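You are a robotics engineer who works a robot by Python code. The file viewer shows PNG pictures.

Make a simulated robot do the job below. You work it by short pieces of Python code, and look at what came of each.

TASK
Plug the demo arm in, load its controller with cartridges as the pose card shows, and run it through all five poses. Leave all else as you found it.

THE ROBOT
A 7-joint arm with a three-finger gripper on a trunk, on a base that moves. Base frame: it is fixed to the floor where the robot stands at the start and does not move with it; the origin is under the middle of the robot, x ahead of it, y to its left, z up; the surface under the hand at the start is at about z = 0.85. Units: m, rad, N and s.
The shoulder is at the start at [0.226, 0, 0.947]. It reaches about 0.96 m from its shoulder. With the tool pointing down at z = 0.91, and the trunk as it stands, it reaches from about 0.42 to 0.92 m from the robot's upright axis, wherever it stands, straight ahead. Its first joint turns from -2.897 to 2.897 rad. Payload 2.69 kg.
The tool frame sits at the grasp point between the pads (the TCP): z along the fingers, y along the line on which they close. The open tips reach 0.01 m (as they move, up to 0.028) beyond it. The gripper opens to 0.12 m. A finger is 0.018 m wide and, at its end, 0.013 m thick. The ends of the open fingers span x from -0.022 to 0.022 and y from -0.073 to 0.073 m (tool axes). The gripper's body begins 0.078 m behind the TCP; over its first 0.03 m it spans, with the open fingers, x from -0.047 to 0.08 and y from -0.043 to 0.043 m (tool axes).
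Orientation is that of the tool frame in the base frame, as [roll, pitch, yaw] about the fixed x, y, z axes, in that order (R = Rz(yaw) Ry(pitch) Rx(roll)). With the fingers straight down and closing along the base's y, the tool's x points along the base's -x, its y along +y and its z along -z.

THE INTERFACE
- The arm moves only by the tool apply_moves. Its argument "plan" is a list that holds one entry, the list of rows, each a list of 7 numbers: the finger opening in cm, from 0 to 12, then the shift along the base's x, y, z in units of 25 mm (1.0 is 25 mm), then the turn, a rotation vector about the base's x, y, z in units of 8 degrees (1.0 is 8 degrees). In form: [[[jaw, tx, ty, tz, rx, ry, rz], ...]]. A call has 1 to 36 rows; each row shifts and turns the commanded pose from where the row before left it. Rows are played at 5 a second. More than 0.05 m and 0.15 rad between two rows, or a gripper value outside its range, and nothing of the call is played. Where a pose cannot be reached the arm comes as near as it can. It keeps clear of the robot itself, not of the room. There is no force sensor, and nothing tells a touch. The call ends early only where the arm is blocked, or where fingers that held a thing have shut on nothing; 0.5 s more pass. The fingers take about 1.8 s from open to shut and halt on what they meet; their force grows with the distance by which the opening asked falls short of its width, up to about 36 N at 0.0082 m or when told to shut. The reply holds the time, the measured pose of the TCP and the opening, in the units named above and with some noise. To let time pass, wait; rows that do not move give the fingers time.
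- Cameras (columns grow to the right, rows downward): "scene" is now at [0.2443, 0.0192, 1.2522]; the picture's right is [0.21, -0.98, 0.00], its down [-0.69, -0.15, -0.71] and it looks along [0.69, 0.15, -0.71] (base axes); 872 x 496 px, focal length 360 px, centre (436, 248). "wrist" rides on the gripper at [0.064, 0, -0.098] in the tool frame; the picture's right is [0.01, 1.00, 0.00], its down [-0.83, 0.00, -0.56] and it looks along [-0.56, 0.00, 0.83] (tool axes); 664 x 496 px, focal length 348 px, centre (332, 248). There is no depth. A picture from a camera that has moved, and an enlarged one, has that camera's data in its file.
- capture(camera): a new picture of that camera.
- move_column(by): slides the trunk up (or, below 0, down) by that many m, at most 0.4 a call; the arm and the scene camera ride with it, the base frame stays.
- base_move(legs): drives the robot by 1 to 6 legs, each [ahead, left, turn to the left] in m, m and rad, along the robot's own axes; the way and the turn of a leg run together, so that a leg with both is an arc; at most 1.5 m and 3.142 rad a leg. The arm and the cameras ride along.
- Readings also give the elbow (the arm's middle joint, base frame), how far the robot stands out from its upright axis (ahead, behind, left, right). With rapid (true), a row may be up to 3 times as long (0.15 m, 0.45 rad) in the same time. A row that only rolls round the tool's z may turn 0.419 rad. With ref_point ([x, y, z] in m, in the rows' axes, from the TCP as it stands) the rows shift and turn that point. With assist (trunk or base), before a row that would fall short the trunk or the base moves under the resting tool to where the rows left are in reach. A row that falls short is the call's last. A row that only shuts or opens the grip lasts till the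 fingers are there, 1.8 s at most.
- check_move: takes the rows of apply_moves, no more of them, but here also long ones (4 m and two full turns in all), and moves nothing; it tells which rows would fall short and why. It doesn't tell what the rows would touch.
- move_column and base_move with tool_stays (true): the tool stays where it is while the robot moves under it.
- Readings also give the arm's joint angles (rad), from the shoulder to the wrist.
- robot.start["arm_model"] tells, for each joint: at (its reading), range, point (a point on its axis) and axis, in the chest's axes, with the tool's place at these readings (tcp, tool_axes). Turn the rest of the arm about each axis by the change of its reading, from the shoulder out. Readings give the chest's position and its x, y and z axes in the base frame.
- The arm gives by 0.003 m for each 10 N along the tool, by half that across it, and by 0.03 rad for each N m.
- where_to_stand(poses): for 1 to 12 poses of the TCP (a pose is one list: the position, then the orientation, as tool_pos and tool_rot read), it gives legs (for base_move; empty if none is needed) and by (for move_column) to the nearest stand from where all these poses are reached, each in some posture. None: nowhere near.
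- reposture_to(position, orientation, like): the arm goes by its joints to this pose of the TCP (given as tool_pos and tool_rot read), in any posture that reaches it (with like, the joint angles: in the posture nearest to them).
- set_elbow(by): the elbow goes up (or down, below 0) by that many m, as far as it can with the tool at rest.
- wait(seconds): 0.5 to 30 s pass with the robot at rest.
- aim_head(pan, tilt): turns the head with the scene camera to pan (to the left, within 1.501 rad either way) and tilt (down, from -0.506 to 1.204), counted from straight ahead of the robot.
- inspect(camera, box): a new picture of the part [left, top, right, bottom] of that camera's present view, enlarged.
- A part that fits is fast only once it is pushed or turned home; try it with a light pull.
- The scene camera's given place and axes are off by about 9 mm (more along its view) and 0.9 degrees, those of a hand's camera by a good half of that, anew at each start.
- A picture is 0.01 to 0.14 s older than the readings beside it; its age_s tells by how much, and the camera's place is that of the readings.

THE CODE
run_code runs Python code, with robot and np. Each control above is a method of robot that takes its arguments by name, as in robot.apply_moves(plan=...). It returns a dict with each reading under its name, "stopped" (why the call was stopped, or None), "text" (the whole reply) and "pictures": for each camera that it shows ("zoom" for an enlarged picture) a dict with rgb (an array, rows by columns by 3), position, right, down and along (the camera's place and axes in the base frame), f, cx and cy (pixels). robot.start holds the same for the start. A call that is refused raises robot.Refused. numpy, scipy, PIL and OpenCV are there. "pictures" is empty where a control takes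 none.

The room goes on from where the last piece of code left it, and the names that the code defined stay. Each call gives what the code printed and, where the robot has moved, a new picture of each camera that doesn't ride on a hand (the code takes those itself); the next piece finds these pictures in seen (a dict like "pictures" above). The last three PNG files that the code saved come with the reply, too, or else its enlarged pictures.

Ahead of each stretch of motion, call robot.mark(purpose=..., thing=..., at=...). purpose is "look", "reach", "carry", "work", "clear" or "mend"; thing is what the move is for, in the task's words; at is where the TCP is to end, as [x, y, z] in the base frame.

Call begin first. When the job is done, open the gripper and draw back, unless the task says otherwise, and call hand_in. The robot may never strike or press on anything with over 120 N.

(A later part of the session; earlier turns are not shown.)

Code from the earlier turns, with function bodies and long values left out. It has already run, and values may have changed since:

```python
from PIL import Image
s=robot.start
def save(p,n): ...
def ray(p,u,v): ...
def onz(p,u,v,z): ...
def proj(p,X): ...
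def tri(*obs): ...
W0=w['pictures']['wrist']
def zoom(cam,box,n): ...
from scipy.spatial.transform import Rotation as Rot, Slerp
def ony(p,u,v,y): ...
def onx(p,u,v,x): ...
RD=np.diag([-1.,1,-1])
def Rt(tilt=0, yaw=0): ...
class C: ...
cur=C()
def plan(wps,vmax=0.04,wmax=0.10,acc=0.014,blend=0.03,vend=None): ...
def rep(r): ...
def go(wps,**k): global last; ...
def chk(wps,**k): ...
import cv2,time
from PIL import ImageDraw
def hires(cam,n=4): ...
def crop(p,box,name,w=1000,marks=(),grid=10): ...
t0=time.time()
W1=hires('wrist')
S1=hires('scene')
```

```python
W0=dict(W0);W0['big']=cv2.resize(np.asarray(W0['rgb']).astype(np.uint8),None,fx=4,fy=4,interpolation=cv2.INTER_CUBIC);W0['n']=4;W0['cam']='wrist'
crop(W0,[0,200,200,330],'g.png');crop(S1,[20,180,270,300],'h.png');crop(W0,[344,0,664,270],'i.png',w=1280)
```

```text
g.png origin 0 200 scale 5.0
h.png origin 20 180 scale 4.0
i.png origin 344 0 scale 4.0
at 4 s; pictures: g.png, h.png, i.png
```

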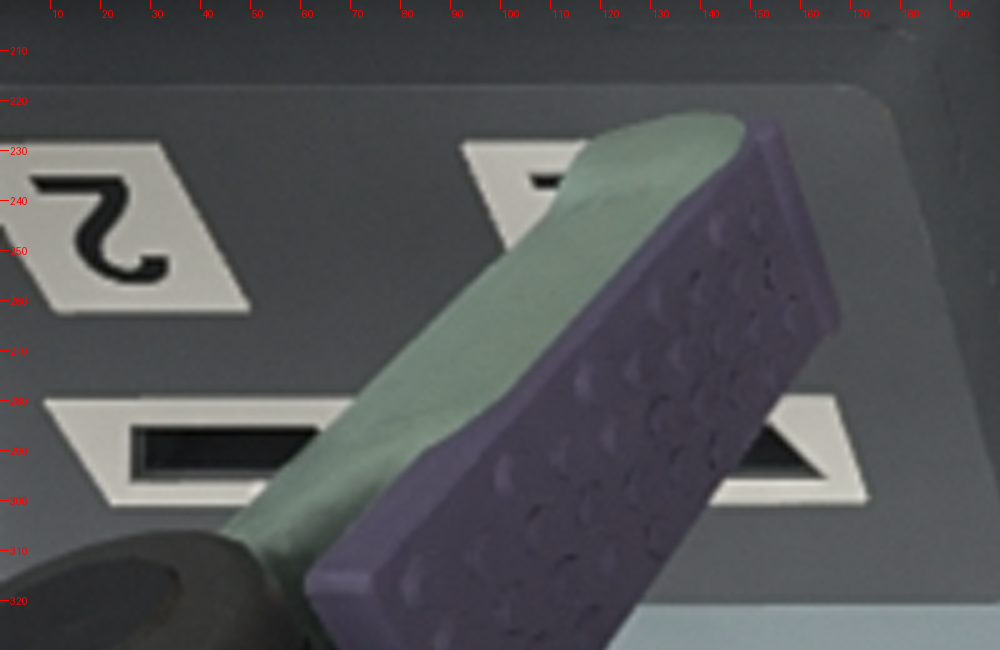

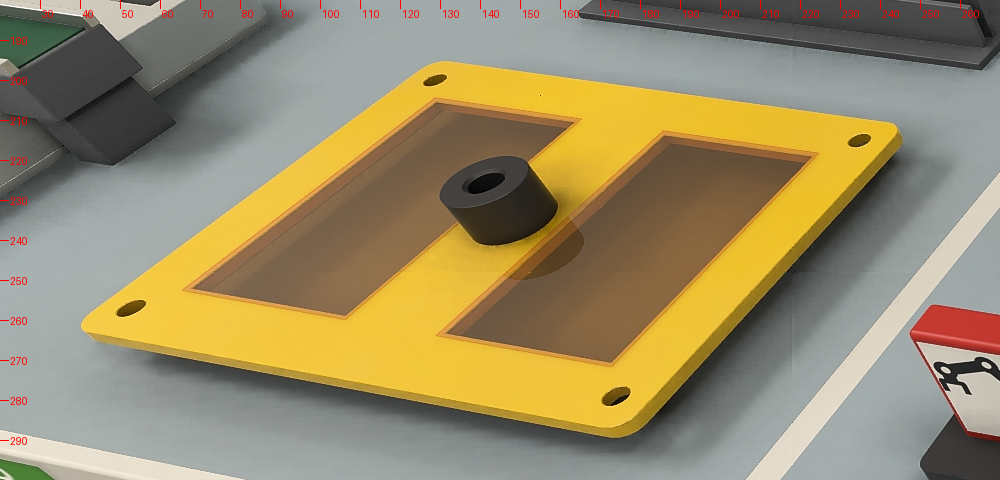

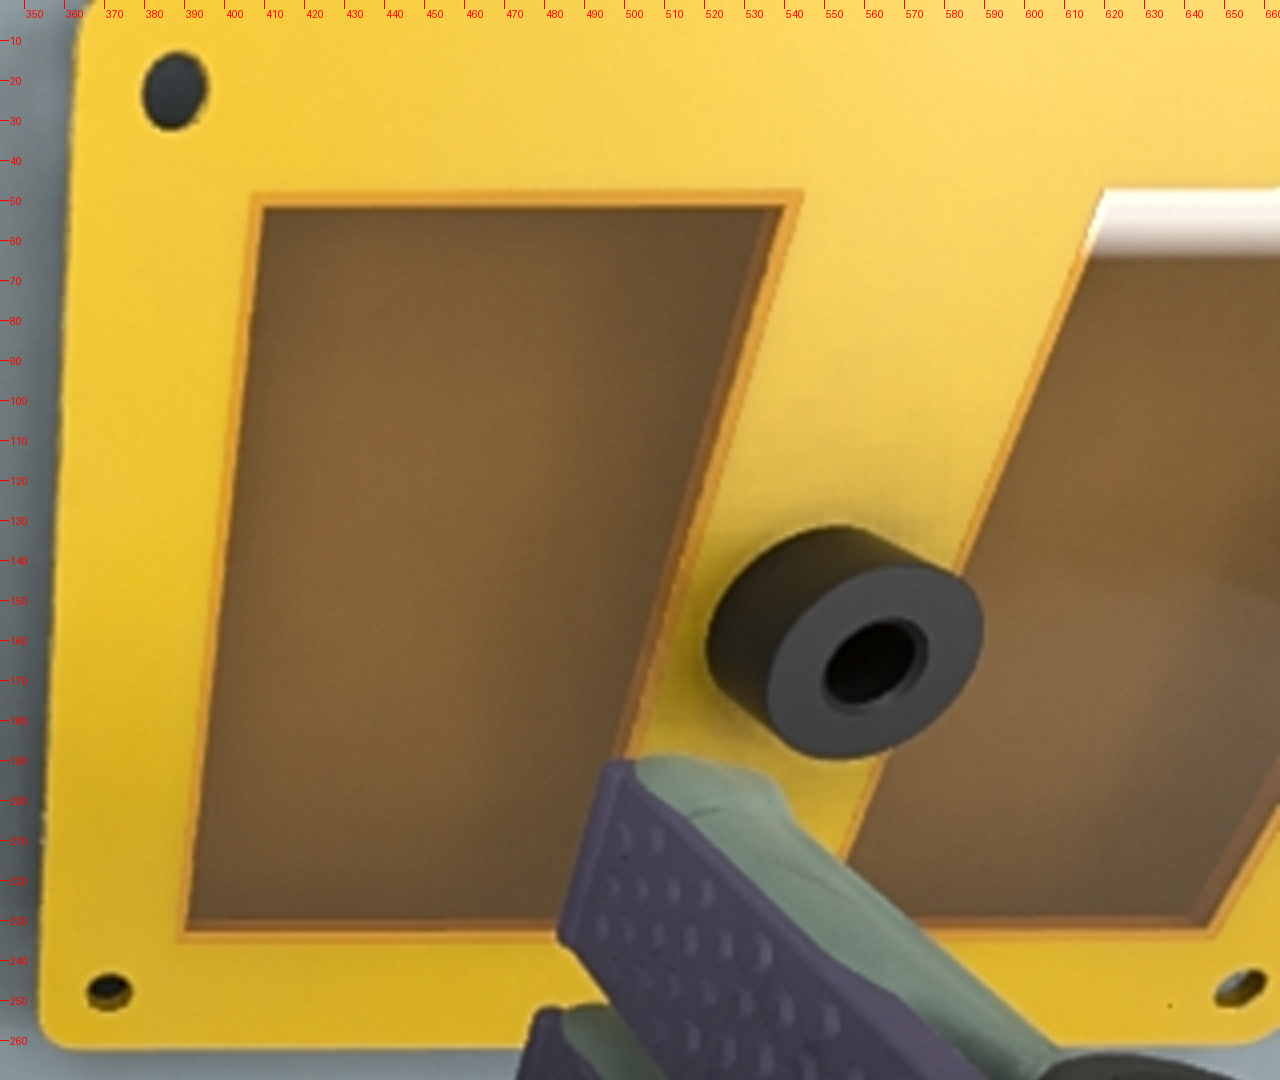

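```python
from scipy.optimize import least_squares
V={'S1':S1,'W0':W0,'W1':W1};OBS={}
def add(view,o,sc,**pts):
    for k,(x,y) in pts.items(): OBS.setdefault(k,{})[view]=(o[0]+x/sc,o[1]+y/sc)
add('S1',(475,210),8,runBL=(725,424),runBR=(916,451),runFR=(921,510),runFL=(726,481),stopBR=(598,406),stopFR=(597,463),trBR=(812,360),trFR=(815,411),dFL=(420,195),dBL=(426,105),dFR=(903,259),dBR=(894,164),s5BR=(290,145),s5BL=(40,114),s5FL=(25,184),s5FR=(281,218),n5BL=(68,248),n5BR=(218,268),n5FL=(49,353),n5FR=(204,376),stopBL=(413,380),stopFL=(409,435))
add('W1',(464,130),5,runBL=(676,387),runBR=(438,377),runFR=(501,300),runFL=(747,311),stopBR=(825,394),stopFR=(908,319),trBR=(468,475),trFR=(524,414),dFL=(797,618),dBL=(681,708),dFR=(253,599),dBR=(172,693),s5BR=(890,655))
add('S1',(570,165),10,scrFR=(808,556),sock=(574,472),scrFL=(223,486),scrBL=(187,207))
add('W1',(320,255),8,scrFR=(160,219),sock=(557,325),scrBR=(112,492))
add('S1',(385,75),5,j1=(234.5,312.5),j2=(316.5,280),j3=(379,223),b5BR=(427,439),b5TR=(461,94),b5BL=(108,407),b2BR=(463,80))
add('W1',(464,316),5,j1=(831.5,258),j2=(729,315),j3=(663.5,409),b5BR=(511,88),b5TR=(599,615),b5BL=(976,97),b2BR=(603,635))
add('S1',(640,265),10,ptail=(483,578),prear=(461,517))
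add('W1',(290,90),8,ptail=(514,110),prear=(508,226))
add('S1',(285,185),8,n2FL=(506,400),n2BL=(560,307),n2BR=(691,325),n1FR=(310,372),s2FR=(769,280),s2BR=(801,215),s1FL=(232,207),s1BL=(277,146),s1BR=(491,174),s1FR=(451,238),s2BL=(580,186),s2FL=(541,249),s3BL=(894,227),s3FL=(863,292),n1BL=(244,263),n1BR=(370,281),n1FL=(180,353),n2FR=(642,420),n3BL=(888,352),n3FL=(845,449))
add('W0',(0,200),5,n2FL=(160,143),n2BL=(251,311),n2BR=(55,312),n1FR=(461,142),s2FR=(43,399),s2BR=(111,505),s1FL=(834,396),s1BL=(869,501))
add('S1',(20,180),4,hFR=(616,396.5),hBR=(859,140.5),hBL=(434.5,80),wFR=(612,366),wFL=(436,336),wBR=(819,153),knob=(486,182))
add('W0',(344,0),4,hFR=(175,91),hBR=(109.5,991.5),hBL=(1240,987.5),wFR=(252,193),wFL=(805,189),wBR=(176,943),knob=(875,664))
def corr(p,m,e=None):
    A=np.c_[p['right'],p['down'],p['along']];U,_,Vt=np.linalg.svd(A);A=U@Vt
    m=m if e is None else m+e
    B=A@Rot.from_rotvec(m[3:6]).as_matrix()
    q=dict(p);q['position']=p['position']+A@m[:3];q['right'],q['down'],q['along']=B.T
    return q
def istop(k): return k[:3] in('run','sto') or k[:2]=='tr' or (k[0] in 'sn' and k[1].isdigit())
def BA(show=True):
    global M,X,CV
    names=[k for k in OBS if len(OBS[k])>1];vs=list(V)
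    X0=np.array([tri(*[(V[v],*uv) for v,uv in OBS[k].items()])[0] for k in names])
    nv=len(vs);top=[i for i,k in enumerate(names) if istop(k)]
    def un(x):
        M={'scene':x[:6],'wrist':x[6:12]};E=x[12:12+6*nv].reshape(-1,6)
        return M,E,{v:corr(V[v],M[V[v]['cam']],E[i]) for i,v in enumerate(vs)},x[12+6*nv:].reshape(-1,3)
    idx={v:[i for i,k in enumerate(names) if v in OBS[k]] for v in vs};uv={v:np.array([OBS[names[i]][v] for i in idx[v]]).reshape(-1,2) for v in vs}
    def res(x):
        M,E,CV,X=un(x);r=[]
        for v in vs:
            p=CV[v];d=X[idx[v]]-p['position'];a=d@p['along']
            r.append(((np.c_[p['cx']+p['f']*(d@p['right'])/a,p['cy']+p['f']*(d@p['down'])/a]-uv[v])/0.25).ravel())
        r.append(M['scene']/[.005,.005,.008,.009,.009,.009]);r.append(M['wrist']/[.003,.003,.004,.005,.005,.005])
        r.append((E/[.0005,.0005,.0005,.0012,.0012,.0012]).ravel());r.append((X[top,2]-X[top,2].mean())/0.0002)
        return np.concatenate(r)
    o=least_squares(res,np.r_[np.zeros(12+6*nv),X0.ravel()],x_scale=0.001,loss='soft_l1',f_scale=2)
    M,E,CV,Xa=un(o.x);X=dict(zip(names,Xa));sd=np.sqrt(np.diag(np.linalg.inv(o.jac.T@o.jac)))
    print('cost',o.cost,'n',len(o.fun)-len(o.x),M,'sd',sd[:12]);print(E*1000)
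    if show:
        for i,k in enumerate(names): print(k,X[k],np.round(sd[12+6*nv+3*i:][:3]*1000,1),{v:tuple(np.round(proj(CV[v],X[k])-uv_,1).tolist()) for v,uv_ in OBS[k].items()})
BA()
```

```text
cost 9.72119208267181 n 56 {'scene': array([ 0.0036,  0.0002,  0.013 ,  0.0016, -0.0141,  0.0058]), 'wrist': array([ 0.001 , -0.0004, -0.0029, -0.0026, -0.0003,  0.0048])} sd [0.0029 0.0025 0.0036 0.0033 0.0027 0.0024 0.0027 0.0024 0.0035 0.0031
 0.0022 0.0021]
[[ 0.034   0.0024  0.0395  0.0277 -0.1978  0.0989]
 [ 0.029  -0.0116 -0.0472  0.0532 -0.102   0.2466]
 [-0.0014 -0.0008  0.0043 -0.1967  0.0873  0.0048]]
runBL [ 0.6028 -0.0732  0.894 ] [3.1 2.8 3.2] {'S1': (-0.3, 0.0), 'W1': (-0.1, -0.1)}
runBR [ 0.6032 -0.1034  0.8938] [3.2 2.7 3.2] {'S1': (-0.1, 0.0), 'W1': (-0.1, -0.0)}
runFR [ 0.5903 -0.1035  0.8937] [3.1 2.7 3.2] {'S1': (0.0, 0.0), 'W1': (0.0, 0.0)}
runFL [ 0.5902 -0.0734  0.8937] [3.1 2.7 3.2] {'S1': (-0.0, 0.1), 'W1': (0.0, 0.1)}
stopBR [ 0.6031 -0.0533  0.8938] [3.1 2.8 3.2] {'S1': (-0.0, -0.1), 'W1': (-0.0, -0.0)}
stopFR [ 0.5902 -0.0533  0.8937] [3.1 2.8 3.2] {'S1': (0.1, -0.0), 'W1': (0.0, 0.0)}
trBR [ 0.6212 -0.0884  0.8937] [3.2 2.7 3.2] {'S1': (0.1, -0.0), 'W1': (0.0, 0.0)}
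trFR [ 0.6093 -0.0883  0.8937] [3.1 2.7 3.2] {'S1': (0.1, -0.0), 'W1': (0.1, 0.1)}
dFL [ 0.6479 -0.0223  0.8949] [3.1 2.8 3.2] {'S1': (0.0, -0.1), 'W1': (0.0, -0.0)}
dBL [ 0.6724 -0.0223  0.895 ] [3.1 2.8 3.2] {'S1': (-0.0, 0.0), 'W1': (-0.0, 0.0)}
dFR [ 0.6481 -0.1044  0.8951] [3.2 2.8 3.2] {'S1': (0.0, -0.1), 'W1': (0.0, -0.0)}
dBR [ 0.6731 -0.1045  0.895 ] [3.2 2.8 3.2] {'S1': (0.0, -0.0), 'W1': (0.0, -0.0)}
s5BR [0.6579 0.001  0.8937] [3.1 2.8 3.2] {'S1': (0.0, -0.0), 'W1': (0.0, 0.0)}
scrFR [ 0.7607 -0.2189  0.8601] [3.6 2.8 3.3] {'S1': (0.0, -0.1), 'W1': (0.0, -0.0)}
sock [ 0.7449 -0.1735  0.8823] [3.4 2.8 3.3] {'S1': (-0.0, 0.1), 'W1': (-0.0, 0.1)}
j1 [0.8869 0.1724 0.9002] [3.4 2.9 3.6] {'S1': (0.0, -0.1), 'W1': (0.0, -0.1)}
j2 [0.8918 0.141  0.9139] [3.4 2.9 3.5] {'S1': (-0.0, 0.1), 'W1': (-0.0, 0.1)}
j3 [0.8996 0.1187 0.9352] [3.4 2.9 3.5] {'S1': (-0.0, 0.1), 'W1': (-0.0, 0.0)}
b5BR [0.873  0.0923 0.8613] [3.4 2.9 3.5] {'S1': (-0.0, 0.0), 'W1': (-0.0, 0.0)}
b5TR [0.9155 0.0926 0.9793] [3.4 2.9 3.5] {'S1': (0.0, -0.1), 'W1': (0.0, -0.1)}
b5BL [0.872  0.2226 0.8611] [3.4 2.9 3.6] {'S1': (-0.0, 0.0), 'W1': (-0.0, 0.0)}
b2BR [0.9168 0.0925 0.9835] [3.4 2.9 3.5] {'S1': (-0.0, 0.1), 'W1': (-0.0, 0.1)}
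ptail [ 0.5662 -0.2281  0.8578] [3.3 2.7 3.2] {'S1': (0.0, 0.1), 'W1': (0.0, 0.0)}
prear [ 0.575  -0.2275  0.8583] [3.3 2.7 3.2] {'S1': (-0.0, -0.0), 'W1': (-0.0, -0.0)}
n2FL [0.5956 0.2285 0.8937] [2.7 2.7 3.2] {'S1': (-0.1, 0.0), 'W0': (-0.0, 0.0)}
n2BL [0.6216 0.2284 0.8938] [2.6 2.7 3.2] {'S1': (0.0, -0.0), 'W0': (0.0, -0.0)}
n2BR [0.6216 0.2024 0.8939] [2.7 2.7 3.2] {'S1': (0.2, 0.0), 'W0': (0.1, -0.1)}
n1FR [0.5955 0.2663 0.8938] [2.6 2.7 3.2] {'S1': (0.1, -0.0), 'W0': (0.0, -0.0)}
s2FR [0.6367 0.1928 0.8937] [2.7 2.7 3.2] {'S1': (-0.1, 0.1), 'W0': (-0.0, 0.1)}
s2BR [0.6562 0.1927 0.8938] [2.7 2.8 3.2] {'S1': (0.1, 0.1), 'W0': (0.0, -0.0)}
s1FL [0.6364 0.3021 0.8937] [2.6 2.7 3.2] {'S1': (-0.1, 0.0), 'W0': (-0.0, 0.0)}
s1BL [0.6559 0.3021 0.8937] [2.6 2.7 3.2] {'S1': (-0.1, 0.0), 'W0': (-0.1, 0.1)}
hFR [0.4875 0.4453 0.8684] [2.7 2.8 3.3] {'S1': (0.2, -0.1), 'W0': (0.0, -0.1)}
hBR [0.6269 0.4457 0.8691] [2.6 2.8 3.3] {'S1': (0.0, -0.1), 'W0': (0.0, -0.0)}
hBL [0.6277 0.6569 0.8672] [3.2 4.1 4.3] {'S1': (0.0, -0.0), 'W0': (0.0, -0.0)}
wFR [0.4989 0.4566 0.8687] [2.7 2.8 3.3] {'S1': (0.1, -0.0), 'W0': (0.0, -0.0)}
wFL [0.4984 0.5308 0.868 ] [2.7 2.8 3.4] {'S1': (-0.0, 0.0), 'W0': (-0.0, 0.0)}
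wBR [0.6165 0.457  0.869 ] [2.6 2.8 3.3] {'S1': (0.0, -0.1), 'W0': (0.0, -0.0)}
knob [0.5577 0.5518 0.8866] [2.7 2.9 3.6] {'S1': (-0.2, 0.2), 'W0': (-0.1, 0.1)}
at 4 s; pictures: none, as the robot has not moved
```

```python
print('cap',tri((CV['S1'],646,156.5),(CV['W1'],394,394.5)))
crop(W1,[180,150,500,360],'a.png',w=1280);crop(S1,[680,140,872,310],'b.png',w=1152)
for n,(x,y) in dict(tail=(514,110),rear=(508,226),bodyrear=(506,243),ringrear=(492,500),ringfront=(488,590),tip=(482,676),L=(398,243),R=(615,243),tL=(424,676),tR=(540,676)).items():
    print(n,onz(CV['W1'],290+x/8,90+y/8,0.8583))
```

```text
cap (array([ 0.7693, -0.1735,  0.9658]), [array([-0.3,  0.3]), array([-0.2,  0.6])])
a.png origin 180 150 scale 4.0
b.png origin 680 140 scale 6.0
tail [ 0.5659 -0.2282  0.8583]
rear [ 0.575  -0.2275  0.8583]
bodyrear [ 0.5765 -0.2275  0.8583]
ringrear [ 0.5998 -0.2258  0.8583]
ringfront [ 0.609  -0.2251  0.8583]
tip [ 0.6183 -0.2245  0.8583]
L [ 0.577  -0.2354  0.8583]
R [ 0.5759 -0.2195  0.8583]
tL [ 0.6187 -0.2295  0.8583]
tR [ 0.618  -0.2195  0.8583]
at 4 s; pictures: a.png, b.png
```

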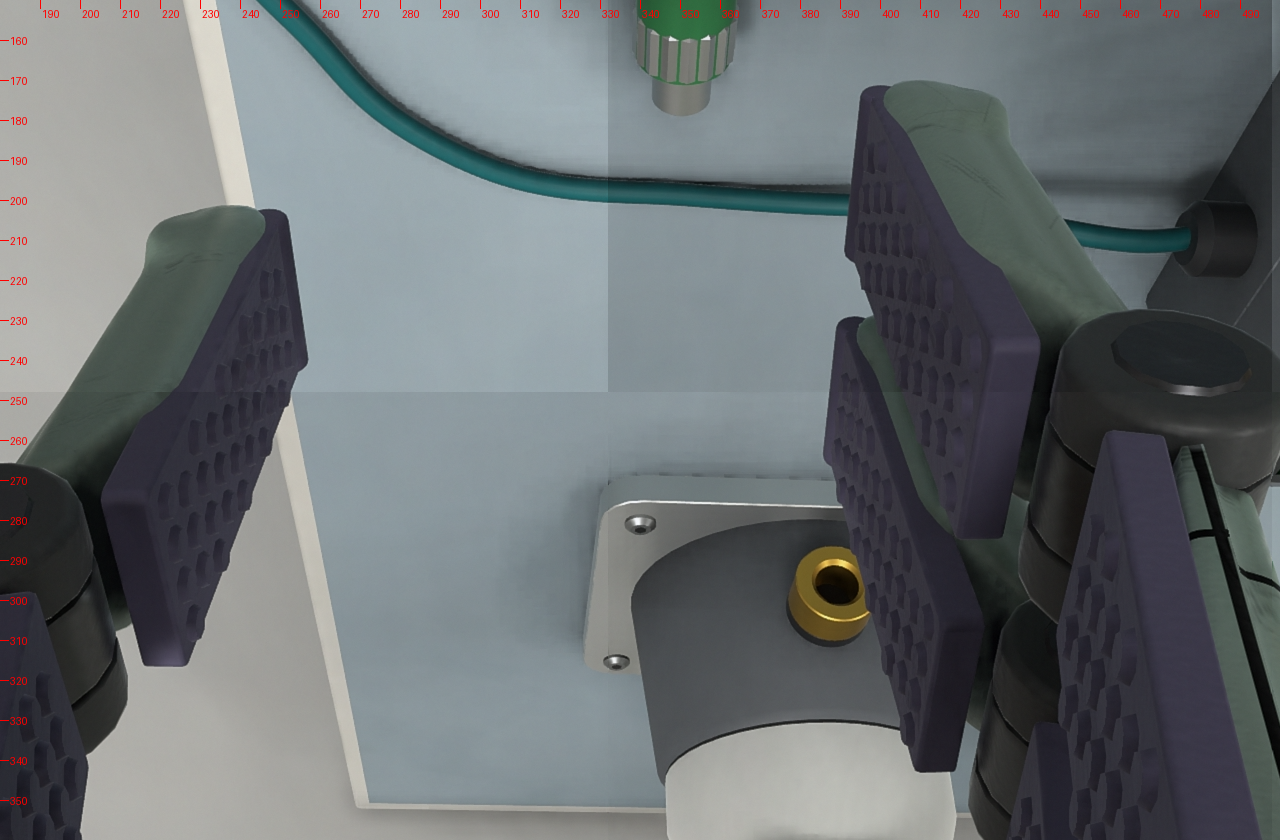

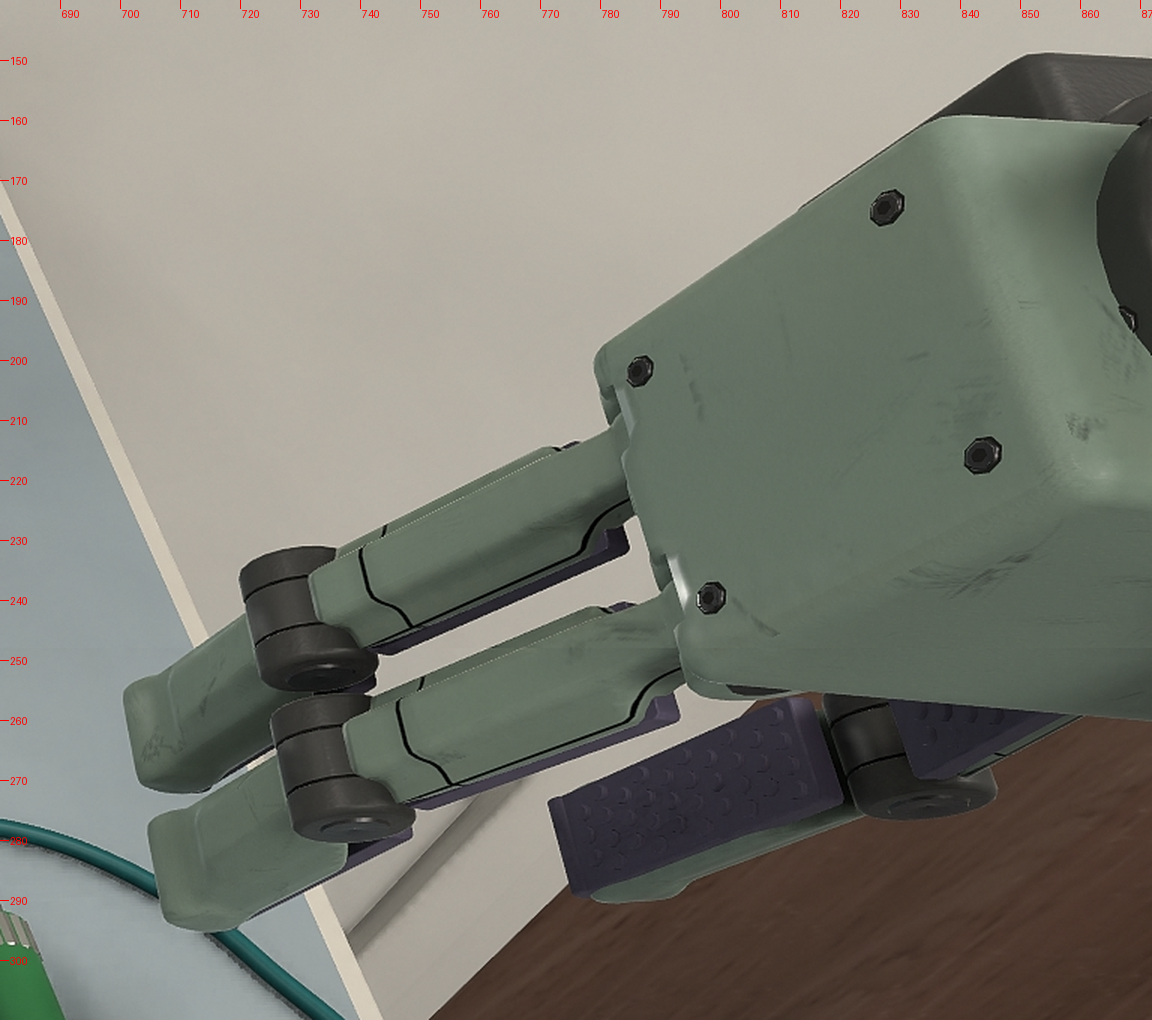

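```python
def tool(r=None):
    r=r or last; return np.array(r['tool_pos']),Rot.from_euler('xyz',r['tool_rot']).as_matrix()
T1=tool()
for n,a,b in [('tip near',(572,893),(288,213)),('tip far',(549,800),(308,362)),('root near',(843,803),(103,497)),('root far',(812,700),(143,664)),('knuckle2',(352,829),(1181,354))]:
    Xp,e=tri((CV['S1'],680+a[0]/6,140+a[1]/6),(CV['W1'],180+b[0]/4,150+b[1]/4))
    print(n,T1[1].T@(Xp-T1[0]),e)
def intool(p,T):
    q=dict(p);q['position']=T[1].T@(p['position']-T[0])
    for k in('right','down','along'):q[k]=T[1].T@p[k]
    return q
Wt=intool(CV['W1'],T1);print(Wt['position'],intool(W1,T1)['position'],intool(W0,tool(s))['position'])
for n,b,y in [('s near',(288,213),-1),('s far',(308,362),-1),('s rn',(103,497),-1),('s rf',(143,664),-1),('a near',(861,90),1),('a far',(845,257),1),('b near',(837,322),1),('b far',(823,455),1),('a rn',(995,342),1),('a rf',(957,537),1),('b rn',(942,622),1),('b rf',(916,770),1)]:
    print(n,ony(Wt,180+b[0]/4,150+b[1]/4,y*0.0563/2))
```

```text
tip near [-0.0014 -0.0313  0.0277] [array([-0. ,  0.1]), array([-0. ,  0.4])]
tip far [-0.0189 -0.0312  0.0271] [array([ 0., -0.]), array([ 0. , -0.1])]
root near [-0.001  -0.0361 -0.0191] [array([ 0.1, -0.1]), array([ 0.2, -0.5])]
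root far [-0.0186 -0.0364 -0.0189] [array([-0.,  0.]), array([-0.,  0.])]
knuckle2 [ 0.0135  0.0394 -0.0226] [array([-0.,  0.]), array([-0. ,  0.1])]
[ 0.063   0.0011 -0.1007] [ 0.061   0.0001 -0.0985] [ 0.0639  0.0004 -0.0979]
s near [ 0.0049 -0.0282  0.0155]
s far [-0.0112 -0.0282  0.0151]
s rn [ 0.0126 -0.0282 -0.0366]
s rf [-0.0005 -0.0281 -0.037 ]
a near [0.0076 0.0282 0.0388]
a far [-0.0117  0.0282  0.0377]
b near [-0.0205  0.0282  0.0382]
b far [-0.0396  0.0282  0.038 ]
a rn [ 0.0121  0.0282 -0.0188]
a rf [-0.0058  0.0282 -0.0183]
b rn [-0.0145  0.0282 -0.0184]
b rf [-0.0317  0.0282 -0.0187]
at 4 s; pictures: none, as the robot has not moved
```

```python
c=robot.capture(camera='wrist');print({k:v for k,v in c.items() if k!='pictures'})
for i in range(3):
    p=robot.capture(camera='wrist')['pictures']['wrist'];print(p['position'],p['right'],p['along'])
a=intool(W0,tool(s));b=intool(W1,T1)
for k in('position','right','down','along'):print(k,a[k],b[k])
AM=s['arm_model']
def fk(q,chest):
    R=np.eye(3);t=np.zeros(3)
    for i in range(7):
        ax=np.array(AM['axis'][i]);ax/=np.linalg.norm(ax);pt=np.array(AM['point'][i])
        Ri=Rot.from_rotvec(ax*(q[i]-AM['at'][i])).as_matrix()
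        t=t+R@(pt-Ri@pt);R=R@Ri
    return R@np.array(AM['tcp'])+t+chest,R@np.array(AM['tool_axes']).T
print(fk(last['joint angles'],np.array(last['chest position'])),T1)
print(last['text'])
```

```text
{'stopped': None, 'text': 'taken', 'taken': ''}
[ 0.4589 -0.2503  1.0386] [-0.0736  0.9973  0.0013] [ 0.8041  0.0602 -0.5915]
[ 0.4589 -0.2503  1.0386] [-0.0736  0.9973  0.0013] [ 0.8041  0.0602 -0.5915]
[ 0.4589 -0.2503  1.0386] [-0.0736  0.9973  0.0013] [ 0.8041  0.0602 -0.5915]
position [ 0.0639  0.0004 -0.0979] [ 0.061   0.0001 -0.0985]
right [ 0.0061  1.     -0.0022] [0.0053 1.     0.0003]
down [-0.832   0.0039 -0.5547] [-0.8315  0.0046 -0.5555]
along [-0.5547  0.0052  0.832 ] [-0.5555  0.0028  0.8316]
(array([ 0.5505, -0.2436,  0.9676]), array([[-0.938 , -0.0707,  0.3394],
       [-0.065 ,  0.9975,  0.028 ],
       [-0.3405,  0.0042, -0.9402]])) (array([ 0.5497, -0.2439,  0.9669]), array([[-0.9376, -0.0688,  0.3409],
       [-0.0635,  0.9976,  0.0267],
       [-0.342 ,  0.0034, -0.9397]]))
clock: 4.5
tool_pos: [0.5497, -0.2439, 0.9669]
tool_rot: [3.138, 0.349, -3.074]
finger_gap: 0.0563
joint angles: [1.765, 1.644, -0.906, 2.079, -1.265, 1.77, -2.8]
elbow: [0.1832, -0.3553, 0.9963]
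joints allow a turn about the tool's z of: [2.269, -0.175]
trunk travel left (down, up): [-0.524, 0.089]
robot x, y, heading: [-0.0014, -0.0003, 0.003]
stands out: [0.579, 0.306, 0.306, 0.425]
chest position: [0.1255, 0.0004, 0.9475]
chest axes: [[1.0, 0.0, -0.0001], [0.0, 1.0, 0.0], [0.0001, 0.0, 1.0]]
head pan, tilt: [0.215, 0.785]
at 4 s; pictures: none, as the robot has not moved
```

```python
def orth(A):
    U,_,Vt=np.linalg.svd(A);return U@Vt
CAM_P=np.array([0.0637,0.0004,-0.0978]);CAM_R=orth(RD.T@np.c_[W0['right'],W0['down'],W0['along']])
def toolc(p=None):
    p=p or robot.capture(camera='wrist')['pictures']['wrist']
    R=orth(np.c_[p['right'],p['down'],p['along']])@CAM_R.T
    return p['position']-R@CAM_P,R
print(toolc(W1))
WN=dict(position=CAM_P,right=CAM_R[:,0],down=CAM_R[:,1],along=CAM_R[:,2],f=348.12,cx=332,cy=248)
FT1=[(.009,-1,180+288/4,150+211/4),(-.009,-1,180+308/4,150+363/4),(.022,1,180+861/4,150+87/4),(.004,1,180+845/4,150+259/4),(-.004,1,180+837/4,150+319/4),(-.022,1,180+823/4,150+457/4)]
FT0=[(.009,-1,778/5,200+120/5),(-.009,-1,841/5,200+327/5),(.022,1,344+604/4,761/4),(.004,1,344+557/4,940/4),(-.004,1,344+535/4,1010/4)]
def extra(M,ex):
    p=corr(WN,M['wrist']);r=[]
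    for F,(g,zt) in((FT1,ex[:2]),(FT0,ex[2:4])):
        for x,sg,u,v in F: r+=list((proj(p,[x,sg*g,zt])-[u,v])/0.7)
    r+=list((ex-[.0282,.027,.06,.01])/[.001,.001,.001,.0007])
    return np.array(r)
def BA(show=True):
    global M,X,CV,WT
    names=[k for k in OBS if len(OBS[k])>1];vs=list(V)
    X0=np.array([tri(*[(V[v],*uv) for v,uv in OBS[k].items()])[0] for k in names])
    nv=len(vs);top=[i for i,k in enumerate(names) if istop(k)]
    def un(x):
        M={'scene':x[:6],'wrist':x[6:12]};E=x[12:12+6*nv].reshape(-1,6)
        return M,E,{v:corr(V[v],M[V[v]['cam']],E[i]) for i,v in enumerate(vs)},x[12+6*nv:-4].reshape(-1,3)
    idx={v:[i for i,k in enumerate(names) if v in OBS[k]] for v in vs};uv={v:np.array([OBS[names[i]][v] for i in idx[v]]).reshape(-1,2) for v in vs}
    def res(x):
        M,E,CV,X=un(x);r=[]
        for v in vs:
            p=CV[v];d=X[idx[v]]-p['position'];a=d@p['along']
            r.append(((np.c_[p['cx']+p['f']*(d@p['right'])/a,p['cy']+p['f']*(d@p['down'])/a]-uv[v])/0.18).ravel())
        r.append(M['scene']/[.009,.009,.014,.015,.015,.015]);r.append(M['wrist']/[.005,.005,.007,.009,.009,.009])
        r.append((E/[.0003,.0003,.0003,.0007,.0007,.0007]).ravel());r.append((X[top,2]-X[top,2].mean())/0.0002);r.append(extra(M,x[-4:]))
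        return np.concatenate(r)
    o=least_squares(res,np.r_[np.zeros(12+6*nv),X0.ravel(),.028,.027,.06,.01],x_scale=0.001,loss='soft_l1',f_scale=2)
    M,E,CV,Xa=un(o.x);X=dict(zip(names,Xa));sd=np.sqrt(np.diag(np.linalg.inv(o.jac.T@o.jac)));WT=corr(WN,M['wrist'])
    print('cost',o.cost,'n',len(o.fun)-len(o.x),M,'sd',sd[:12]);print(E*1000);print(o.x[-4:],np.round(extra(M,o.x[-4:]),1),WT['position'])
    for i,k in enumerate(names):
        if show is True or (show and k in show): print(k,X[k],np.round(sd[12+6*nv+3*i:][:3]*1000,1),{v:tuple(np.round(proj(CV[v],X[k])-uv_,1).tolist()) for v,uv_ in OBS[k].items()})
BA()
for n,(x,y) in dict(tail=(514,110),rear=(508,226),bodyrear=(506,243),ringrear=(492,500),ringfront=(488,590),tip=(482,676),L=(398,243),R=(615,243),tL=(424,676),tR=(540,676)).items():
    print(n,onz(CV['W1'],290+x/8,90+y/8,X['prear'][2]))
print('cap',tri((CV['S1'],646,156.5),(CV['W1'],394,394.5)))
```

```text
(array([ 0.5521, -0.2442,  0.9687]), array([[-0.9369, -0.0679,  0.3428],
       [-0.0632,  0.9977,  0.0249],
       [-0.3438,  0.0017, -0.9391]]))
cost 15.320034159315448 n 78 {'scene': array([ 0.0032,  0.0049,  0.0099,  0.0009, -0.0181,  0.0079]), 'wrist': array([ 0.0027, -0.0056, -0.0062, -0.0021,  0.0017,  0.0069])} sd [0.001  0.0014 0.0012 0.0031 0.0016 0.0013 0.0003 0.0005 0.001  0.0031
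 0.0016 0.001 ]
[[ 0.0035  0.0052  0.0043  0.002  -0.0338  0.0166]
 [ 0.002   0.0268  0.0386 -0.0055 -0.0083 -0.2627]
 [ 0.0046 -0.0064 -0.0494 -0.0626  0.0133  0.1341]]
[0.0283 0.027  0.0599 0.0099] [-0.3  0.2  0.1 -0.2  0.3  0.2 -0.3 -1.7 -0.   0.8 -0.2  0.3 -0.2  0.4
  0.4 -1.4  0.7  0.1 -0.6  0.1  0.1  0.5  0.1 -0.  -0.1 -0.1] [ 0.0718  0.0031 -0.0998]
runBL [ 0.5963 -0.0721  0.8927] [0.8 0.5 0.9] {'S1': (-0.2, 0.0), 'W1': (-0.1, -0.1)}
runBR [ 0.5967 -0.1022  0.8925] [0.8 0.4 0.9] {'S1': (-0.1, 0.0), 'W1': (-0.0, -0.0)}
runFR [ 0.5839 -0.1022  0.8923] [0.8 0.4 0.9] {'S1': (0.0, 0.0), 'W1': (0.0, 0.0)}
runFL [ 0.5838 -0.0722  0.8924] [0.8 0.5 0.9] {'S1': (-0.0, 0.1), 'W1': (-0.0, 0.1)}
stopBR [ 0.5967 -0.0521  0.8924] [0.8 0.5 0.9] {'S1': (-0.0, -0.1), 'W1': (-0.0, -0.0)}
stopFR [ 0.5838 -0.0521  0.8923] [0.8 0.5 0.9] {'S1': (0.0, -0.0), 'W1': (0.0, 0.0)}
trBR [ 0.6148 -0.0871  0.8923] [0.9 0.4 0.9] {'S1': (0.1, -0.0), 'W1': (0.0, 0.0)}
trFR [ 0.6029 -0.0871  0.8922] [0.8 0.4 0.9] {'S1': (0.1, 0.0), 'W1': (0.1, 0.1)}
dFL [ 0.6415 -0.0212  0.8935] [0.9 0.5 1. ] {'S1': (0.0, -0.1), 'W1': (0.0, -0.0)}
dBL [ 0.6659 -0.0211  0.8936] [0.9 0.5 1. ] {'S1': (-0.0, 0.0), 'W1': (-0.0, 0.0)}
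dFR [ 0.6416 -0.103   0.8936] [0.9 0.5 1. ] {'S1': (0.0, -0.1), 'W1': (0.0, -0.0)}
dBR [ 0.6666 -0.1032  0.8935] [0.9 0.5 1. ] {'S1': (0.0, -0.0), 'W1': (0.0, -0.0)}
s5BR [0.6515 0.0022 0.8924] [0.9 0.5 1. ] {'S1': (0.0, -0.0), 'W1': (0.0, -0.0)}
scrFR [ 0.7541 -0.217   0.8581] [1.3 0.5 1.2] {'S1': (0.0, -0.1), 'W1': (0.0, -0.1)}
sock [ 0.7383 -0.1718  0.8804] [1.1 0.5 1.1] {'S1': (-0.0, 0.1), 'W1': (-0.0, 0.1)}
j1 [0.8804 0.1738 0.8989] [1.4 0.7 1.4] {'S1': (0.0, -0.1), 'W1': (0.0, -0.1)}
j2 [0.8853 0.1423 0.9126] [1.4 0.7 1.4] {'S1': (-0.0, 0.1), 'W1': (-0.0, 0.1)}
j3 [0.893  0.1199 0.9338] [1.4 0.6 1.4] {'S1': (-0.0, 0.1), 'W1': (-0.0, 0.0)}
b5BR [0.8665 0.0938 0.8599] [1.4 0.6 1.4] {'S1': (-0.0, 0.0), 'W1': (-0.0, 0.0)}
b5TR [0.909  0.0937 0.9777] [1.3 0.6 1.4] {'S1': (0.0, -0.1), 'W1': (0.0, -0.0)}
b5BL [0.8656 0.2241 0.86  ] [1.5 0.7 1.4] {'S1': (0.0, -0.0), 'W1': (0.0, -0.0)}
b2BR [0.9102 0.0936 0.982 ] [1.3 0.6 1.4] {'S1': (-0.0, 0.1), 'W1': (-0.0, 0.1)}
ptail [ 0.5597 -0.2264  0.8563] [1.  0.4 1.1] {'S1': (0.0, 0.0), 'W1': (0.0, 0.0)}
prear [ 0.5686 -0.2258  0.8568] [1.  0.4 1.1] {'S1': (-0.0, -0.1), 'W1': (-0.0, -0.0)}
n2FL [0.5899 0.23   0.8923] [0.7 0.4 0.9] {'S1': (-0.1, 0.0), 'W0': (-0.0, 0.0)}
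n2BL [0.6159 0.2298 0.8924] [0.7 0.4 0.9] {'S1': (0.0, -0.0), 'W0': (0.0, -0.0)}
n2BR [0.6159 0.2039 0.8925] [0.7 0.5 0.9] {'S1': (0.1, 0.0), 'W0': (0.0, -0.0)}
n1FR [0.5898 0.2679 0.8924] [0.7 0.4 0.9] {'S1': (0.1, 0.0), 'W0': (0.0, -0.0)}
s2FR [0.6311 0.1942 0.8923] [0.7 0.5 0.9] {'S1': (-0.1, 0.0), 'W0': (-0.0, 0.1)}
s2BR [0.6506 0.1942 0.8924] [0.7 0.5 0.9] {'S1': (0.0, 0.0), 'W0': (0.0, -0.0)}
s1FL [0.6309 0.3038 0.8924] [0.7 0.4 0.9] {'S1': (-0.0, 0.0), 'W0': (-0.0, 0.0)}
s1BL [0.6505 0.3037 0.8923] [0.7 0.4 0.9] {'S1': (-0.1, 0.0), 'W0': (-0.0, 0.0)}
hFR [0.4814 0.4476 0.8676] [0.7 0.4 1.1] {'S1': (0.1, -0.1), 'W0': (0.0, -0.0)}
hBR [0.6213 0.448  0.8682] [0.8 0.4 1.1] {'S1': (0.0, -0.1), 'W0': (0.0, -0.0)}
hBL [0.6216 0.6591 0.8675] [1.4 2.3 2.1] {'S1': (0.1, -0.1), 'W0': (0.0, -0.1)}
wFR [0.4929 0.4589 0.8679] [0.7 0.4 1.1] {'S1': (-0.0, 0.0), 'W0': (-0.0, 0.0)}
wFL [0.4924 0.5334 0.8676] [0.7 0.6 1.2] {'S1': (-0.0, 0.0), 'W0': (-0.0, 0.0)}
wBR [0.6108 0.4594 0.8682] [0.8 0.4 1.1] {'S1': (0.0, -0.1), 'W0': (0.0, -0.0)}
knob [0.5518 0.5543 0.8863] [0.7 0.8 1.4] {'S1': (-0.2, 0.1), 'W0': (-0.1, 0.1)}
tail [ 0.5595 -0.2264  0.8568]
rear [ 0.5686 -0.2257  0.8568]
bodyrear [ 0.57   -0.2257  0.8568]
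ringrear [ 0.5932 -0.2241  0.8568]
ringfront [ 0.6023 -0.2233  0.8568]
tip [ 0.6117 -0.2228  0.8568]
L [ 0.5705 -0.2336  0.8568]
R [ 0.5695 -0.2177  0.8568]
tL [ 0.612  -0.2277  0.8568]
tR [ 0.6114 -0.2178  0.8568]
cap (array([ 0.7626, -0.1721,  0.9637]), [array([-0.3,  0.3]), array([-0.3,  0.6])])
at 4 s; pictures: none, as the robot has not moved
```

```python
wp=[((0.570,-0.2256,0.915),Rt(8,3.9),3.8),((0.574,-0.2253,0.8812),None,3.6)]
chk(wp,vmax=0.025,acc=0.008)
robot.mark(purpose='reach',thing='plug of the demo arm',at=[0.574,-0.2253,0.881])
r=go(wp,vmax=0.025,acc=0.008)
W2=hires('wrist');print(toolc(W2));V['W2']=W2
crop(W2,[0,0,664,496],'a.png',grid=50);crop(W2,[232,100,432,320],'b.png')
```

```text
7 every row is in reach
7 rows
stopped None | pos [0.5733, -0.2245, 0.8815] err [-0.7  0.8  0.3] rot err deg [-0.2  -0.09  0.  ] gap 0.0371 
  q [1.669, 1.676, -1.161, 2.093, -1.325, 1.74, -2.731] elbow [0.2191, -0.3576, 0.9968] chest [0.1263, -0.0004, 0.9463] t 6.1
(496, 664, 3) 1392.5 1328.0 992.0
(496, 664, 3) 1392.5 664.0 496.0
(array([ 0.5735, -0.2243,  0.8809]), array([[-0.9874, -0.0664,  0.1435],
       [-0.0666,  0.9978,  0.0036],
       [-0.1434, -0.006 , -0.9896]]))
a.png origin 0 0 scale 1.5060240963855422
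b.png origin 232 100 scale 5.0
at 6 s; pictures: scene, a.png, b.png
```

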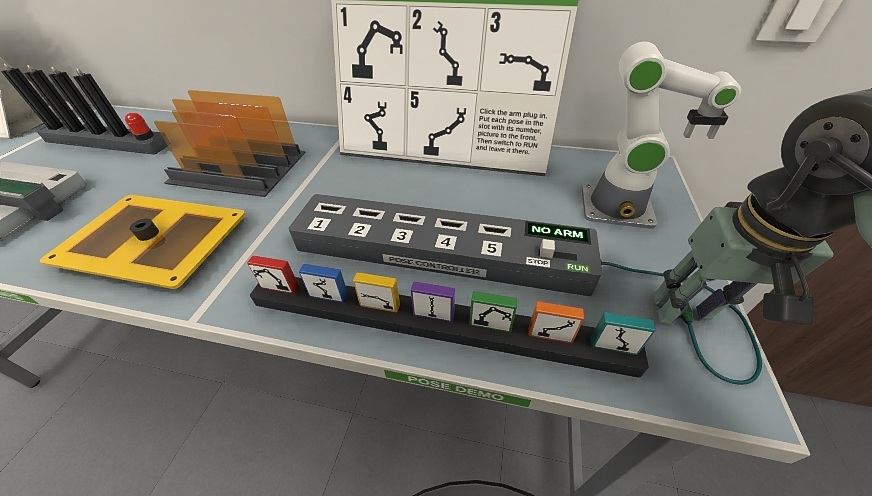

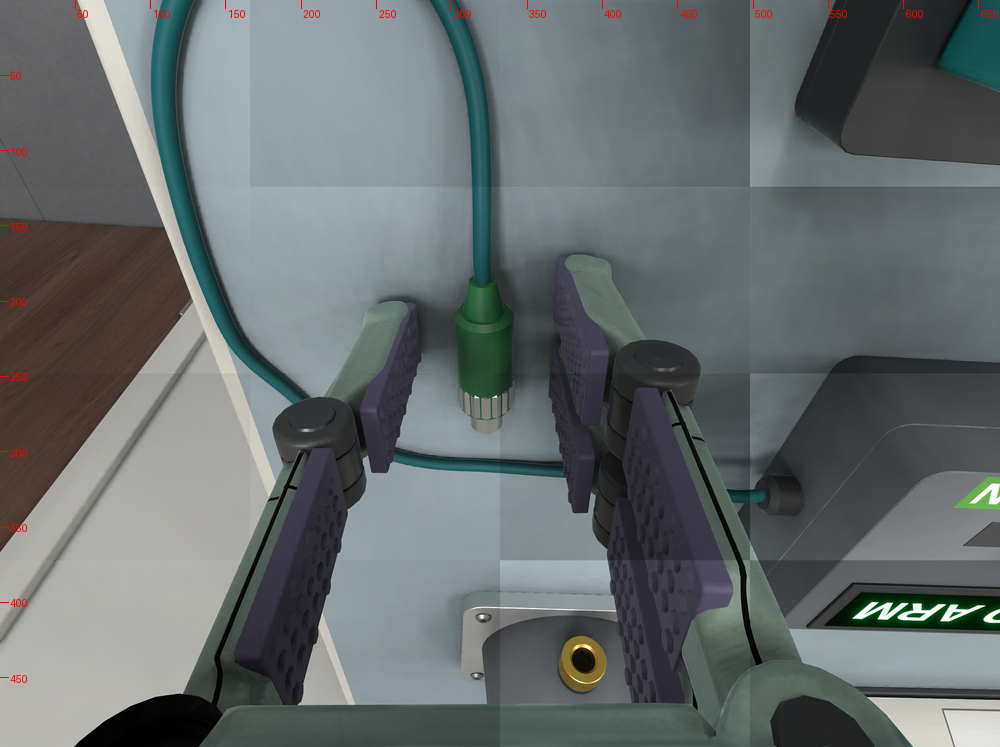

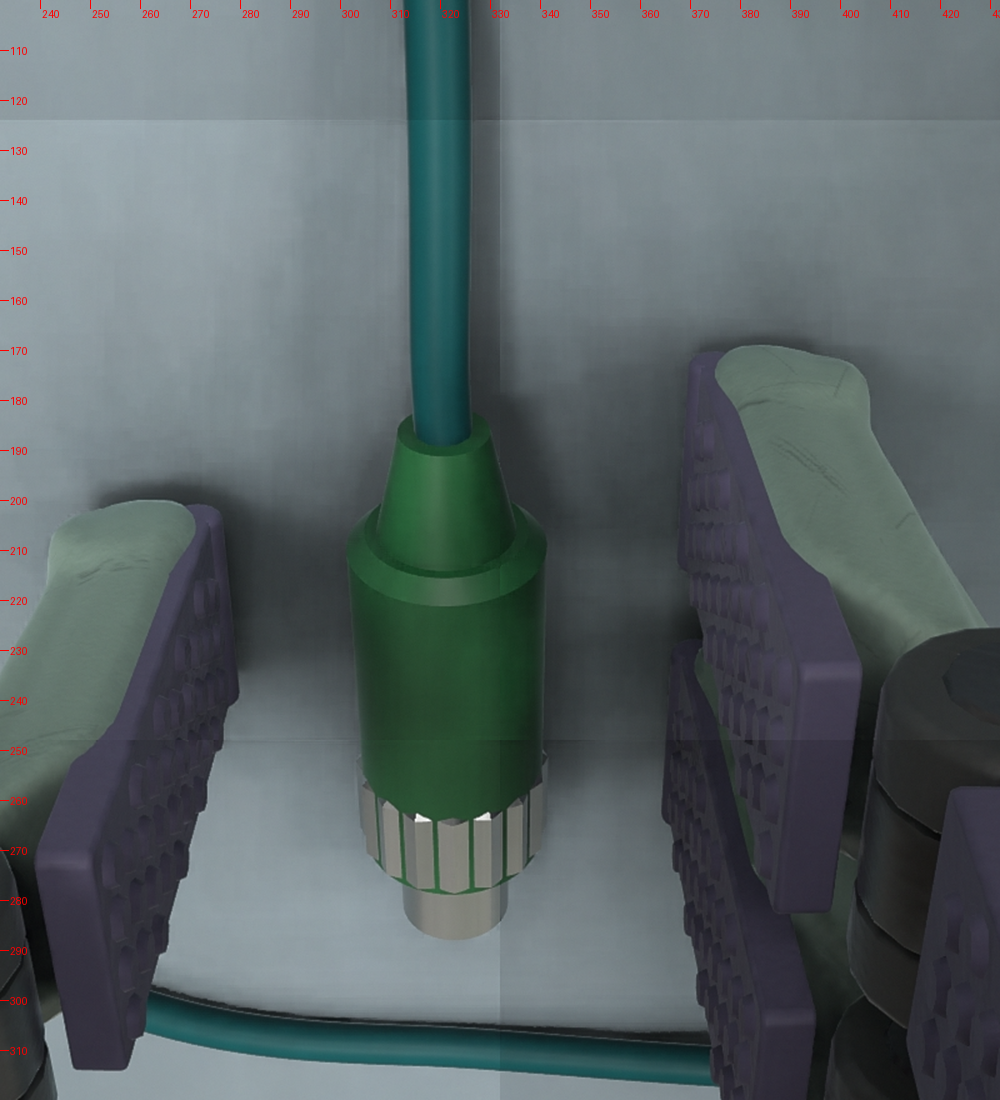

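```python
crop(W2,[300,385,425,475],'a.png');crop(W2,[524,300,664,430],'b.png',w=1120)
add('W2',(232,100),5,ptail=(444,432),prear=(446,536))
c2=corr(W2,M['wrist'])
for k in ['ptail','prear']:print(k,proj(c2,X[k]),OBS[k]['W2'])
for k in ['sock','scrFR','runBR','dFR']:print(k,proj(c2,X[k]))
```

```text
a.png origin 300 385 scale 8.0
b.png origin 524 300 scale 8.0
ptail [318.903  188.7203] (320.8, 186.4)
prear [319.4812 208.5906] (321.2, 207.2)
sock [387.1355 438.2841]
scrFR [320.1632 412.5831]
runBR [631.3343 338.9845]
dFR [570.2032 394.7839]
at 6 s; pictures: a.png, b.png
```

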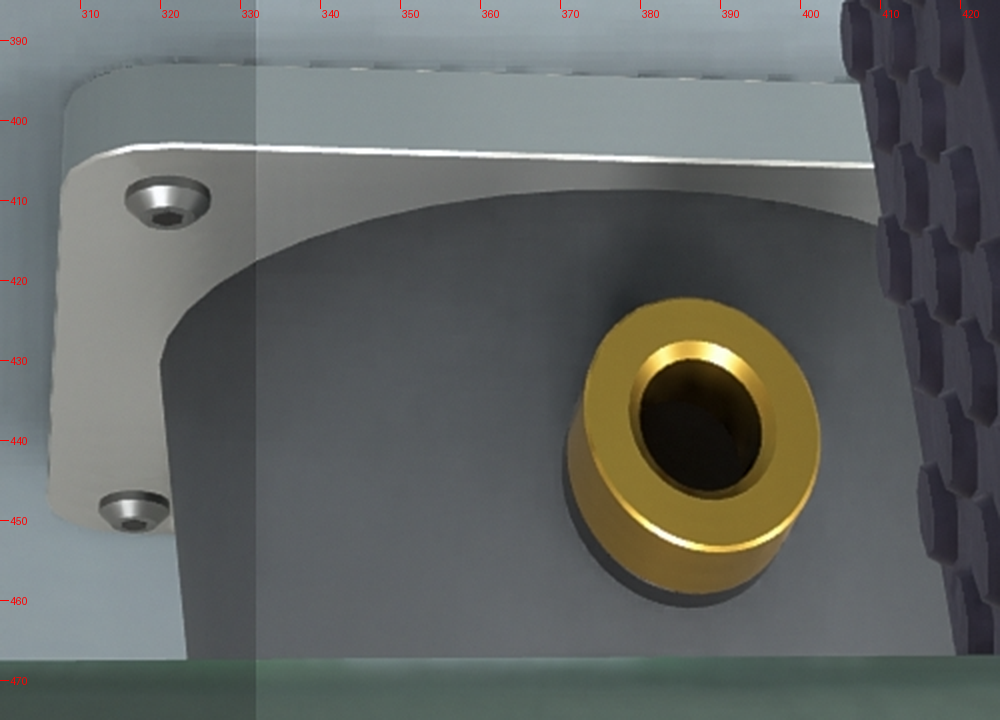

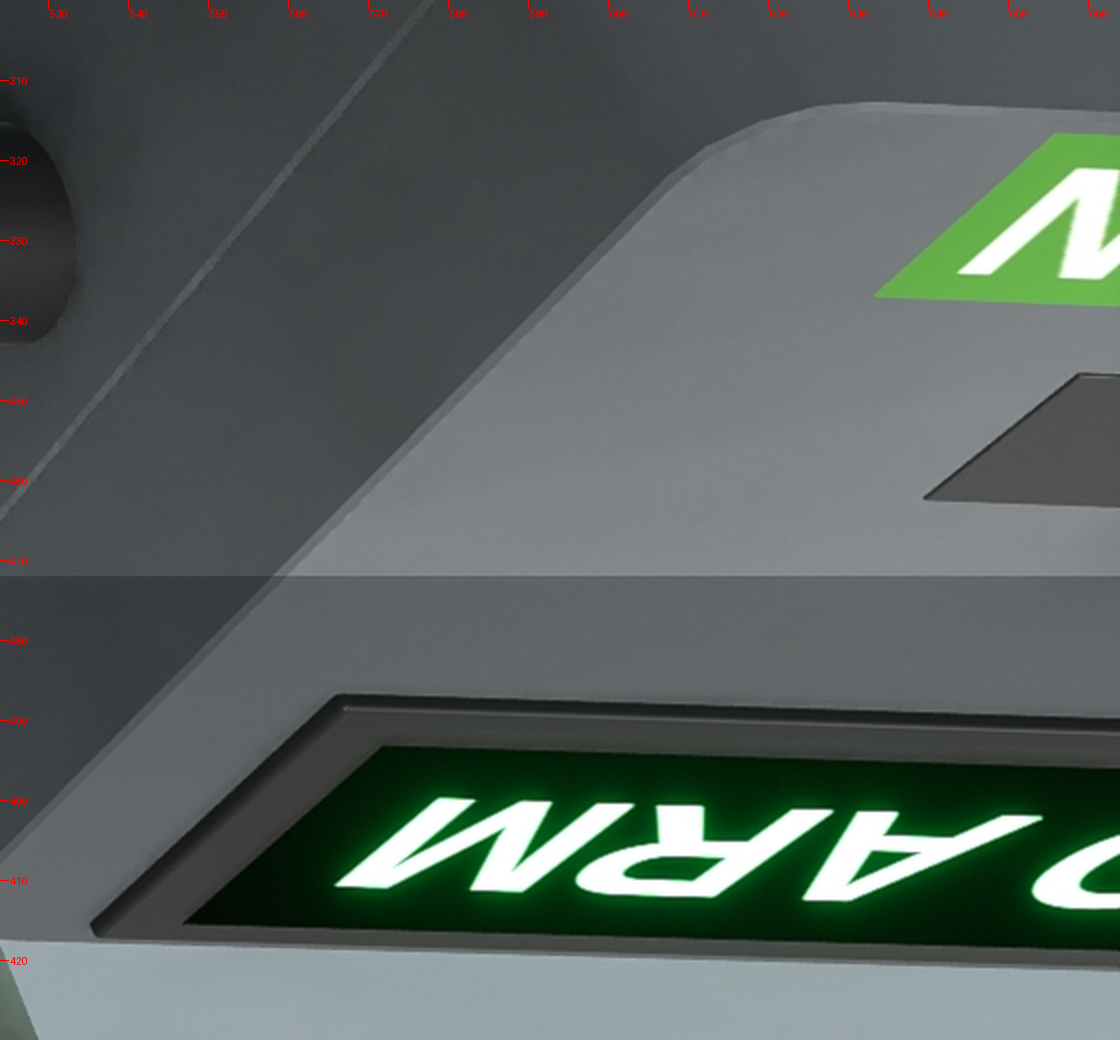

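```python
add('W2',(300,385),8,sock=(702,419.5),scrFR=(167,218),scrBR=(134,524))
add('W2',(524,300),8,runBR=(872,296),runFR=(1054,133),trBR=(924,499),trFR=(1080,375),dFR=(383,746),dBR=(182,923))
BA(show=['sock','ptail','prear','scrFR','runBR','dFR','s1FL'])
T2=toolc(W2)
for n,uv in dict(tail=(444,432),rear=(446,536),ringfront=(454,830),tip=(455,902)).items():
    P=onz(CV['W2'],232+uv[0]/5,100+uv[1]/5,X['prear'][2]);print(n,P,T2[1].T@(P-T2[0]))
```

```text
cost 23.597947296110313 n 99 {'scene': array([ 0.0026,  0.0039,  0.0095, -0.0014, -0.0179,  0.0087]), 'wrist': array([ 0.0025, -0.0052, -0.0066,  0.0006,  0.003 ,  0.0075])} sd [0.0009 0.0013 0.0011 0.0027 0.0015 0.0011 0.0002 0.0005 0.001  0.0026
 0.0014 0.0008]
[[ 0.0029  0.0042  0.0041 -0.003  -0.0335  0.0181]
 [ 0.0181 -0.0148  0.0507 -0.0202 -0.2162 -0.1884]
 [ 0.2651 -0.194  -0.0884 -0.2205  0.0229  0.1096]
 [-0.2849  0.2396 -0.0041  0.1866  0.2029  0.0154]]
[0.0284 0.0269 0.06   0.0098] [-0.2  0.3  0.1 -0.2  0.3  0.3 -0.3 -1.7  0.   0.7 -0.2  0.1 -0.1  0.5
  0.3 -1.3  0.6  0.1 -0.6 -0.   0.1  0.3  0.2 -0.1  0.  -0.3] [ 0.0717  0.0029 -0.1005]
runBR [ 0.5961 -0.1018  0.8926] [0.7 0.4 0.9] {'S1': (-0.1, 0.0), 'W1': (-0.1, -0.1), 'W2': (0.1, 0.0)}
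dFR [ 0.6409 -0.1026  0.8937] [0.7 0.4 0.9] {'S1': (0.0, -0.1), 'W1': (0.0, -0.1), 'W2': (-0.0, 0.0)}
scrFR [ 0.7528 -0.2167  0.8582] [1.1 0.4 1.1] {'S1': (0.1, -0.1), 'W1': (-0.0, 0.1), 'W2': (0.1, -0.1)}
sock [ 0.7376 -0.1716  0.8802] [0.9 0.4 1.1] {'S1': (-0.0, 0.1), 'W1': (-0.2, 0.1), 'W2': (0.1, -0.0)}
ptail [ 0.559  -0.226   0.8564] [0.8 0.3 1.1] {'S1': (-0.0, 0.1), 'W1': (0.1, -0.2), 'W2': (-0.1, 0.2)}
prear [ 0.5679 -0.2254  0.857 ] [0.8 0.3 1.1] {'S1': (0.0, -0.2), 'W1': (0.0, 0.1), 'W2': (-0.0, -0.2)}
s1FL [0.6303 0.304  0.8926] [0.6 0.4 0.9] {'S1': (-0.0, 0.0), 'W0': (-0.0, 0.0)}
tail [ 0.5585 -0.226   0.857 ] [ 0.0183 -0.0005  0.0214]
rear [ 0.568  -0.2254  0.857 ] [ 0.0089 -0.0006  0.0228]
ringfront [ 0.6006 -0.2231  0.857 ] [-0.0234 -0.0004  0.0275]
tip [ 0.6102 -0.2225  0.857 ] [-0.033  -0.0005  0.0288]
at 6 s; pictures: none, as the robot has not moved
```

```python
def rows_(lst,**k):
    """lst: (jaw, dx,dy,dz in mm)"""
    global last
    rows=[[float(j),dx/25,dy/25,dz/25,0,0,0] for j,dx,dy,dz in lst]
    r=robot.apply_moves(plan=[rows],**k);cur.p=cur.p+np.array([l[1:] for l in lst]).sum(0)/1000;cur.j=lst[-1][0];last=r;rep(r);return r
r=rows_([(2.4,-0.6,-0.4,-0.7),(0,0,0,0)])
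print(toolc())
z=zoom('wrist',[200,130,440,330],'a.png')
```

```text
stopped None | pos [0.573, -0.2245, 0.8802] err [-0.4  1.2 -0.3] rot err deg [-0.03 -0.02  0.03] gap 0.0159 
  q [1.669, 1.674, -1.161, 2.091, -1.325, 1.74, -2.733] elbow [0.2227, -0.3595, 0.9966] chest [0.1263, -0.0004, 0.9463] t 7.1
(array([ 0.5735, -0.2258,  0.8804]), array([[-0.9878, -0.0655,  0.141 ],
       [-0.065 ,  0.9979,  0.0078],
       [-0.1412, -0.0015, -0.99  ]]))
at 7 s; pictures: scene, a.png
```

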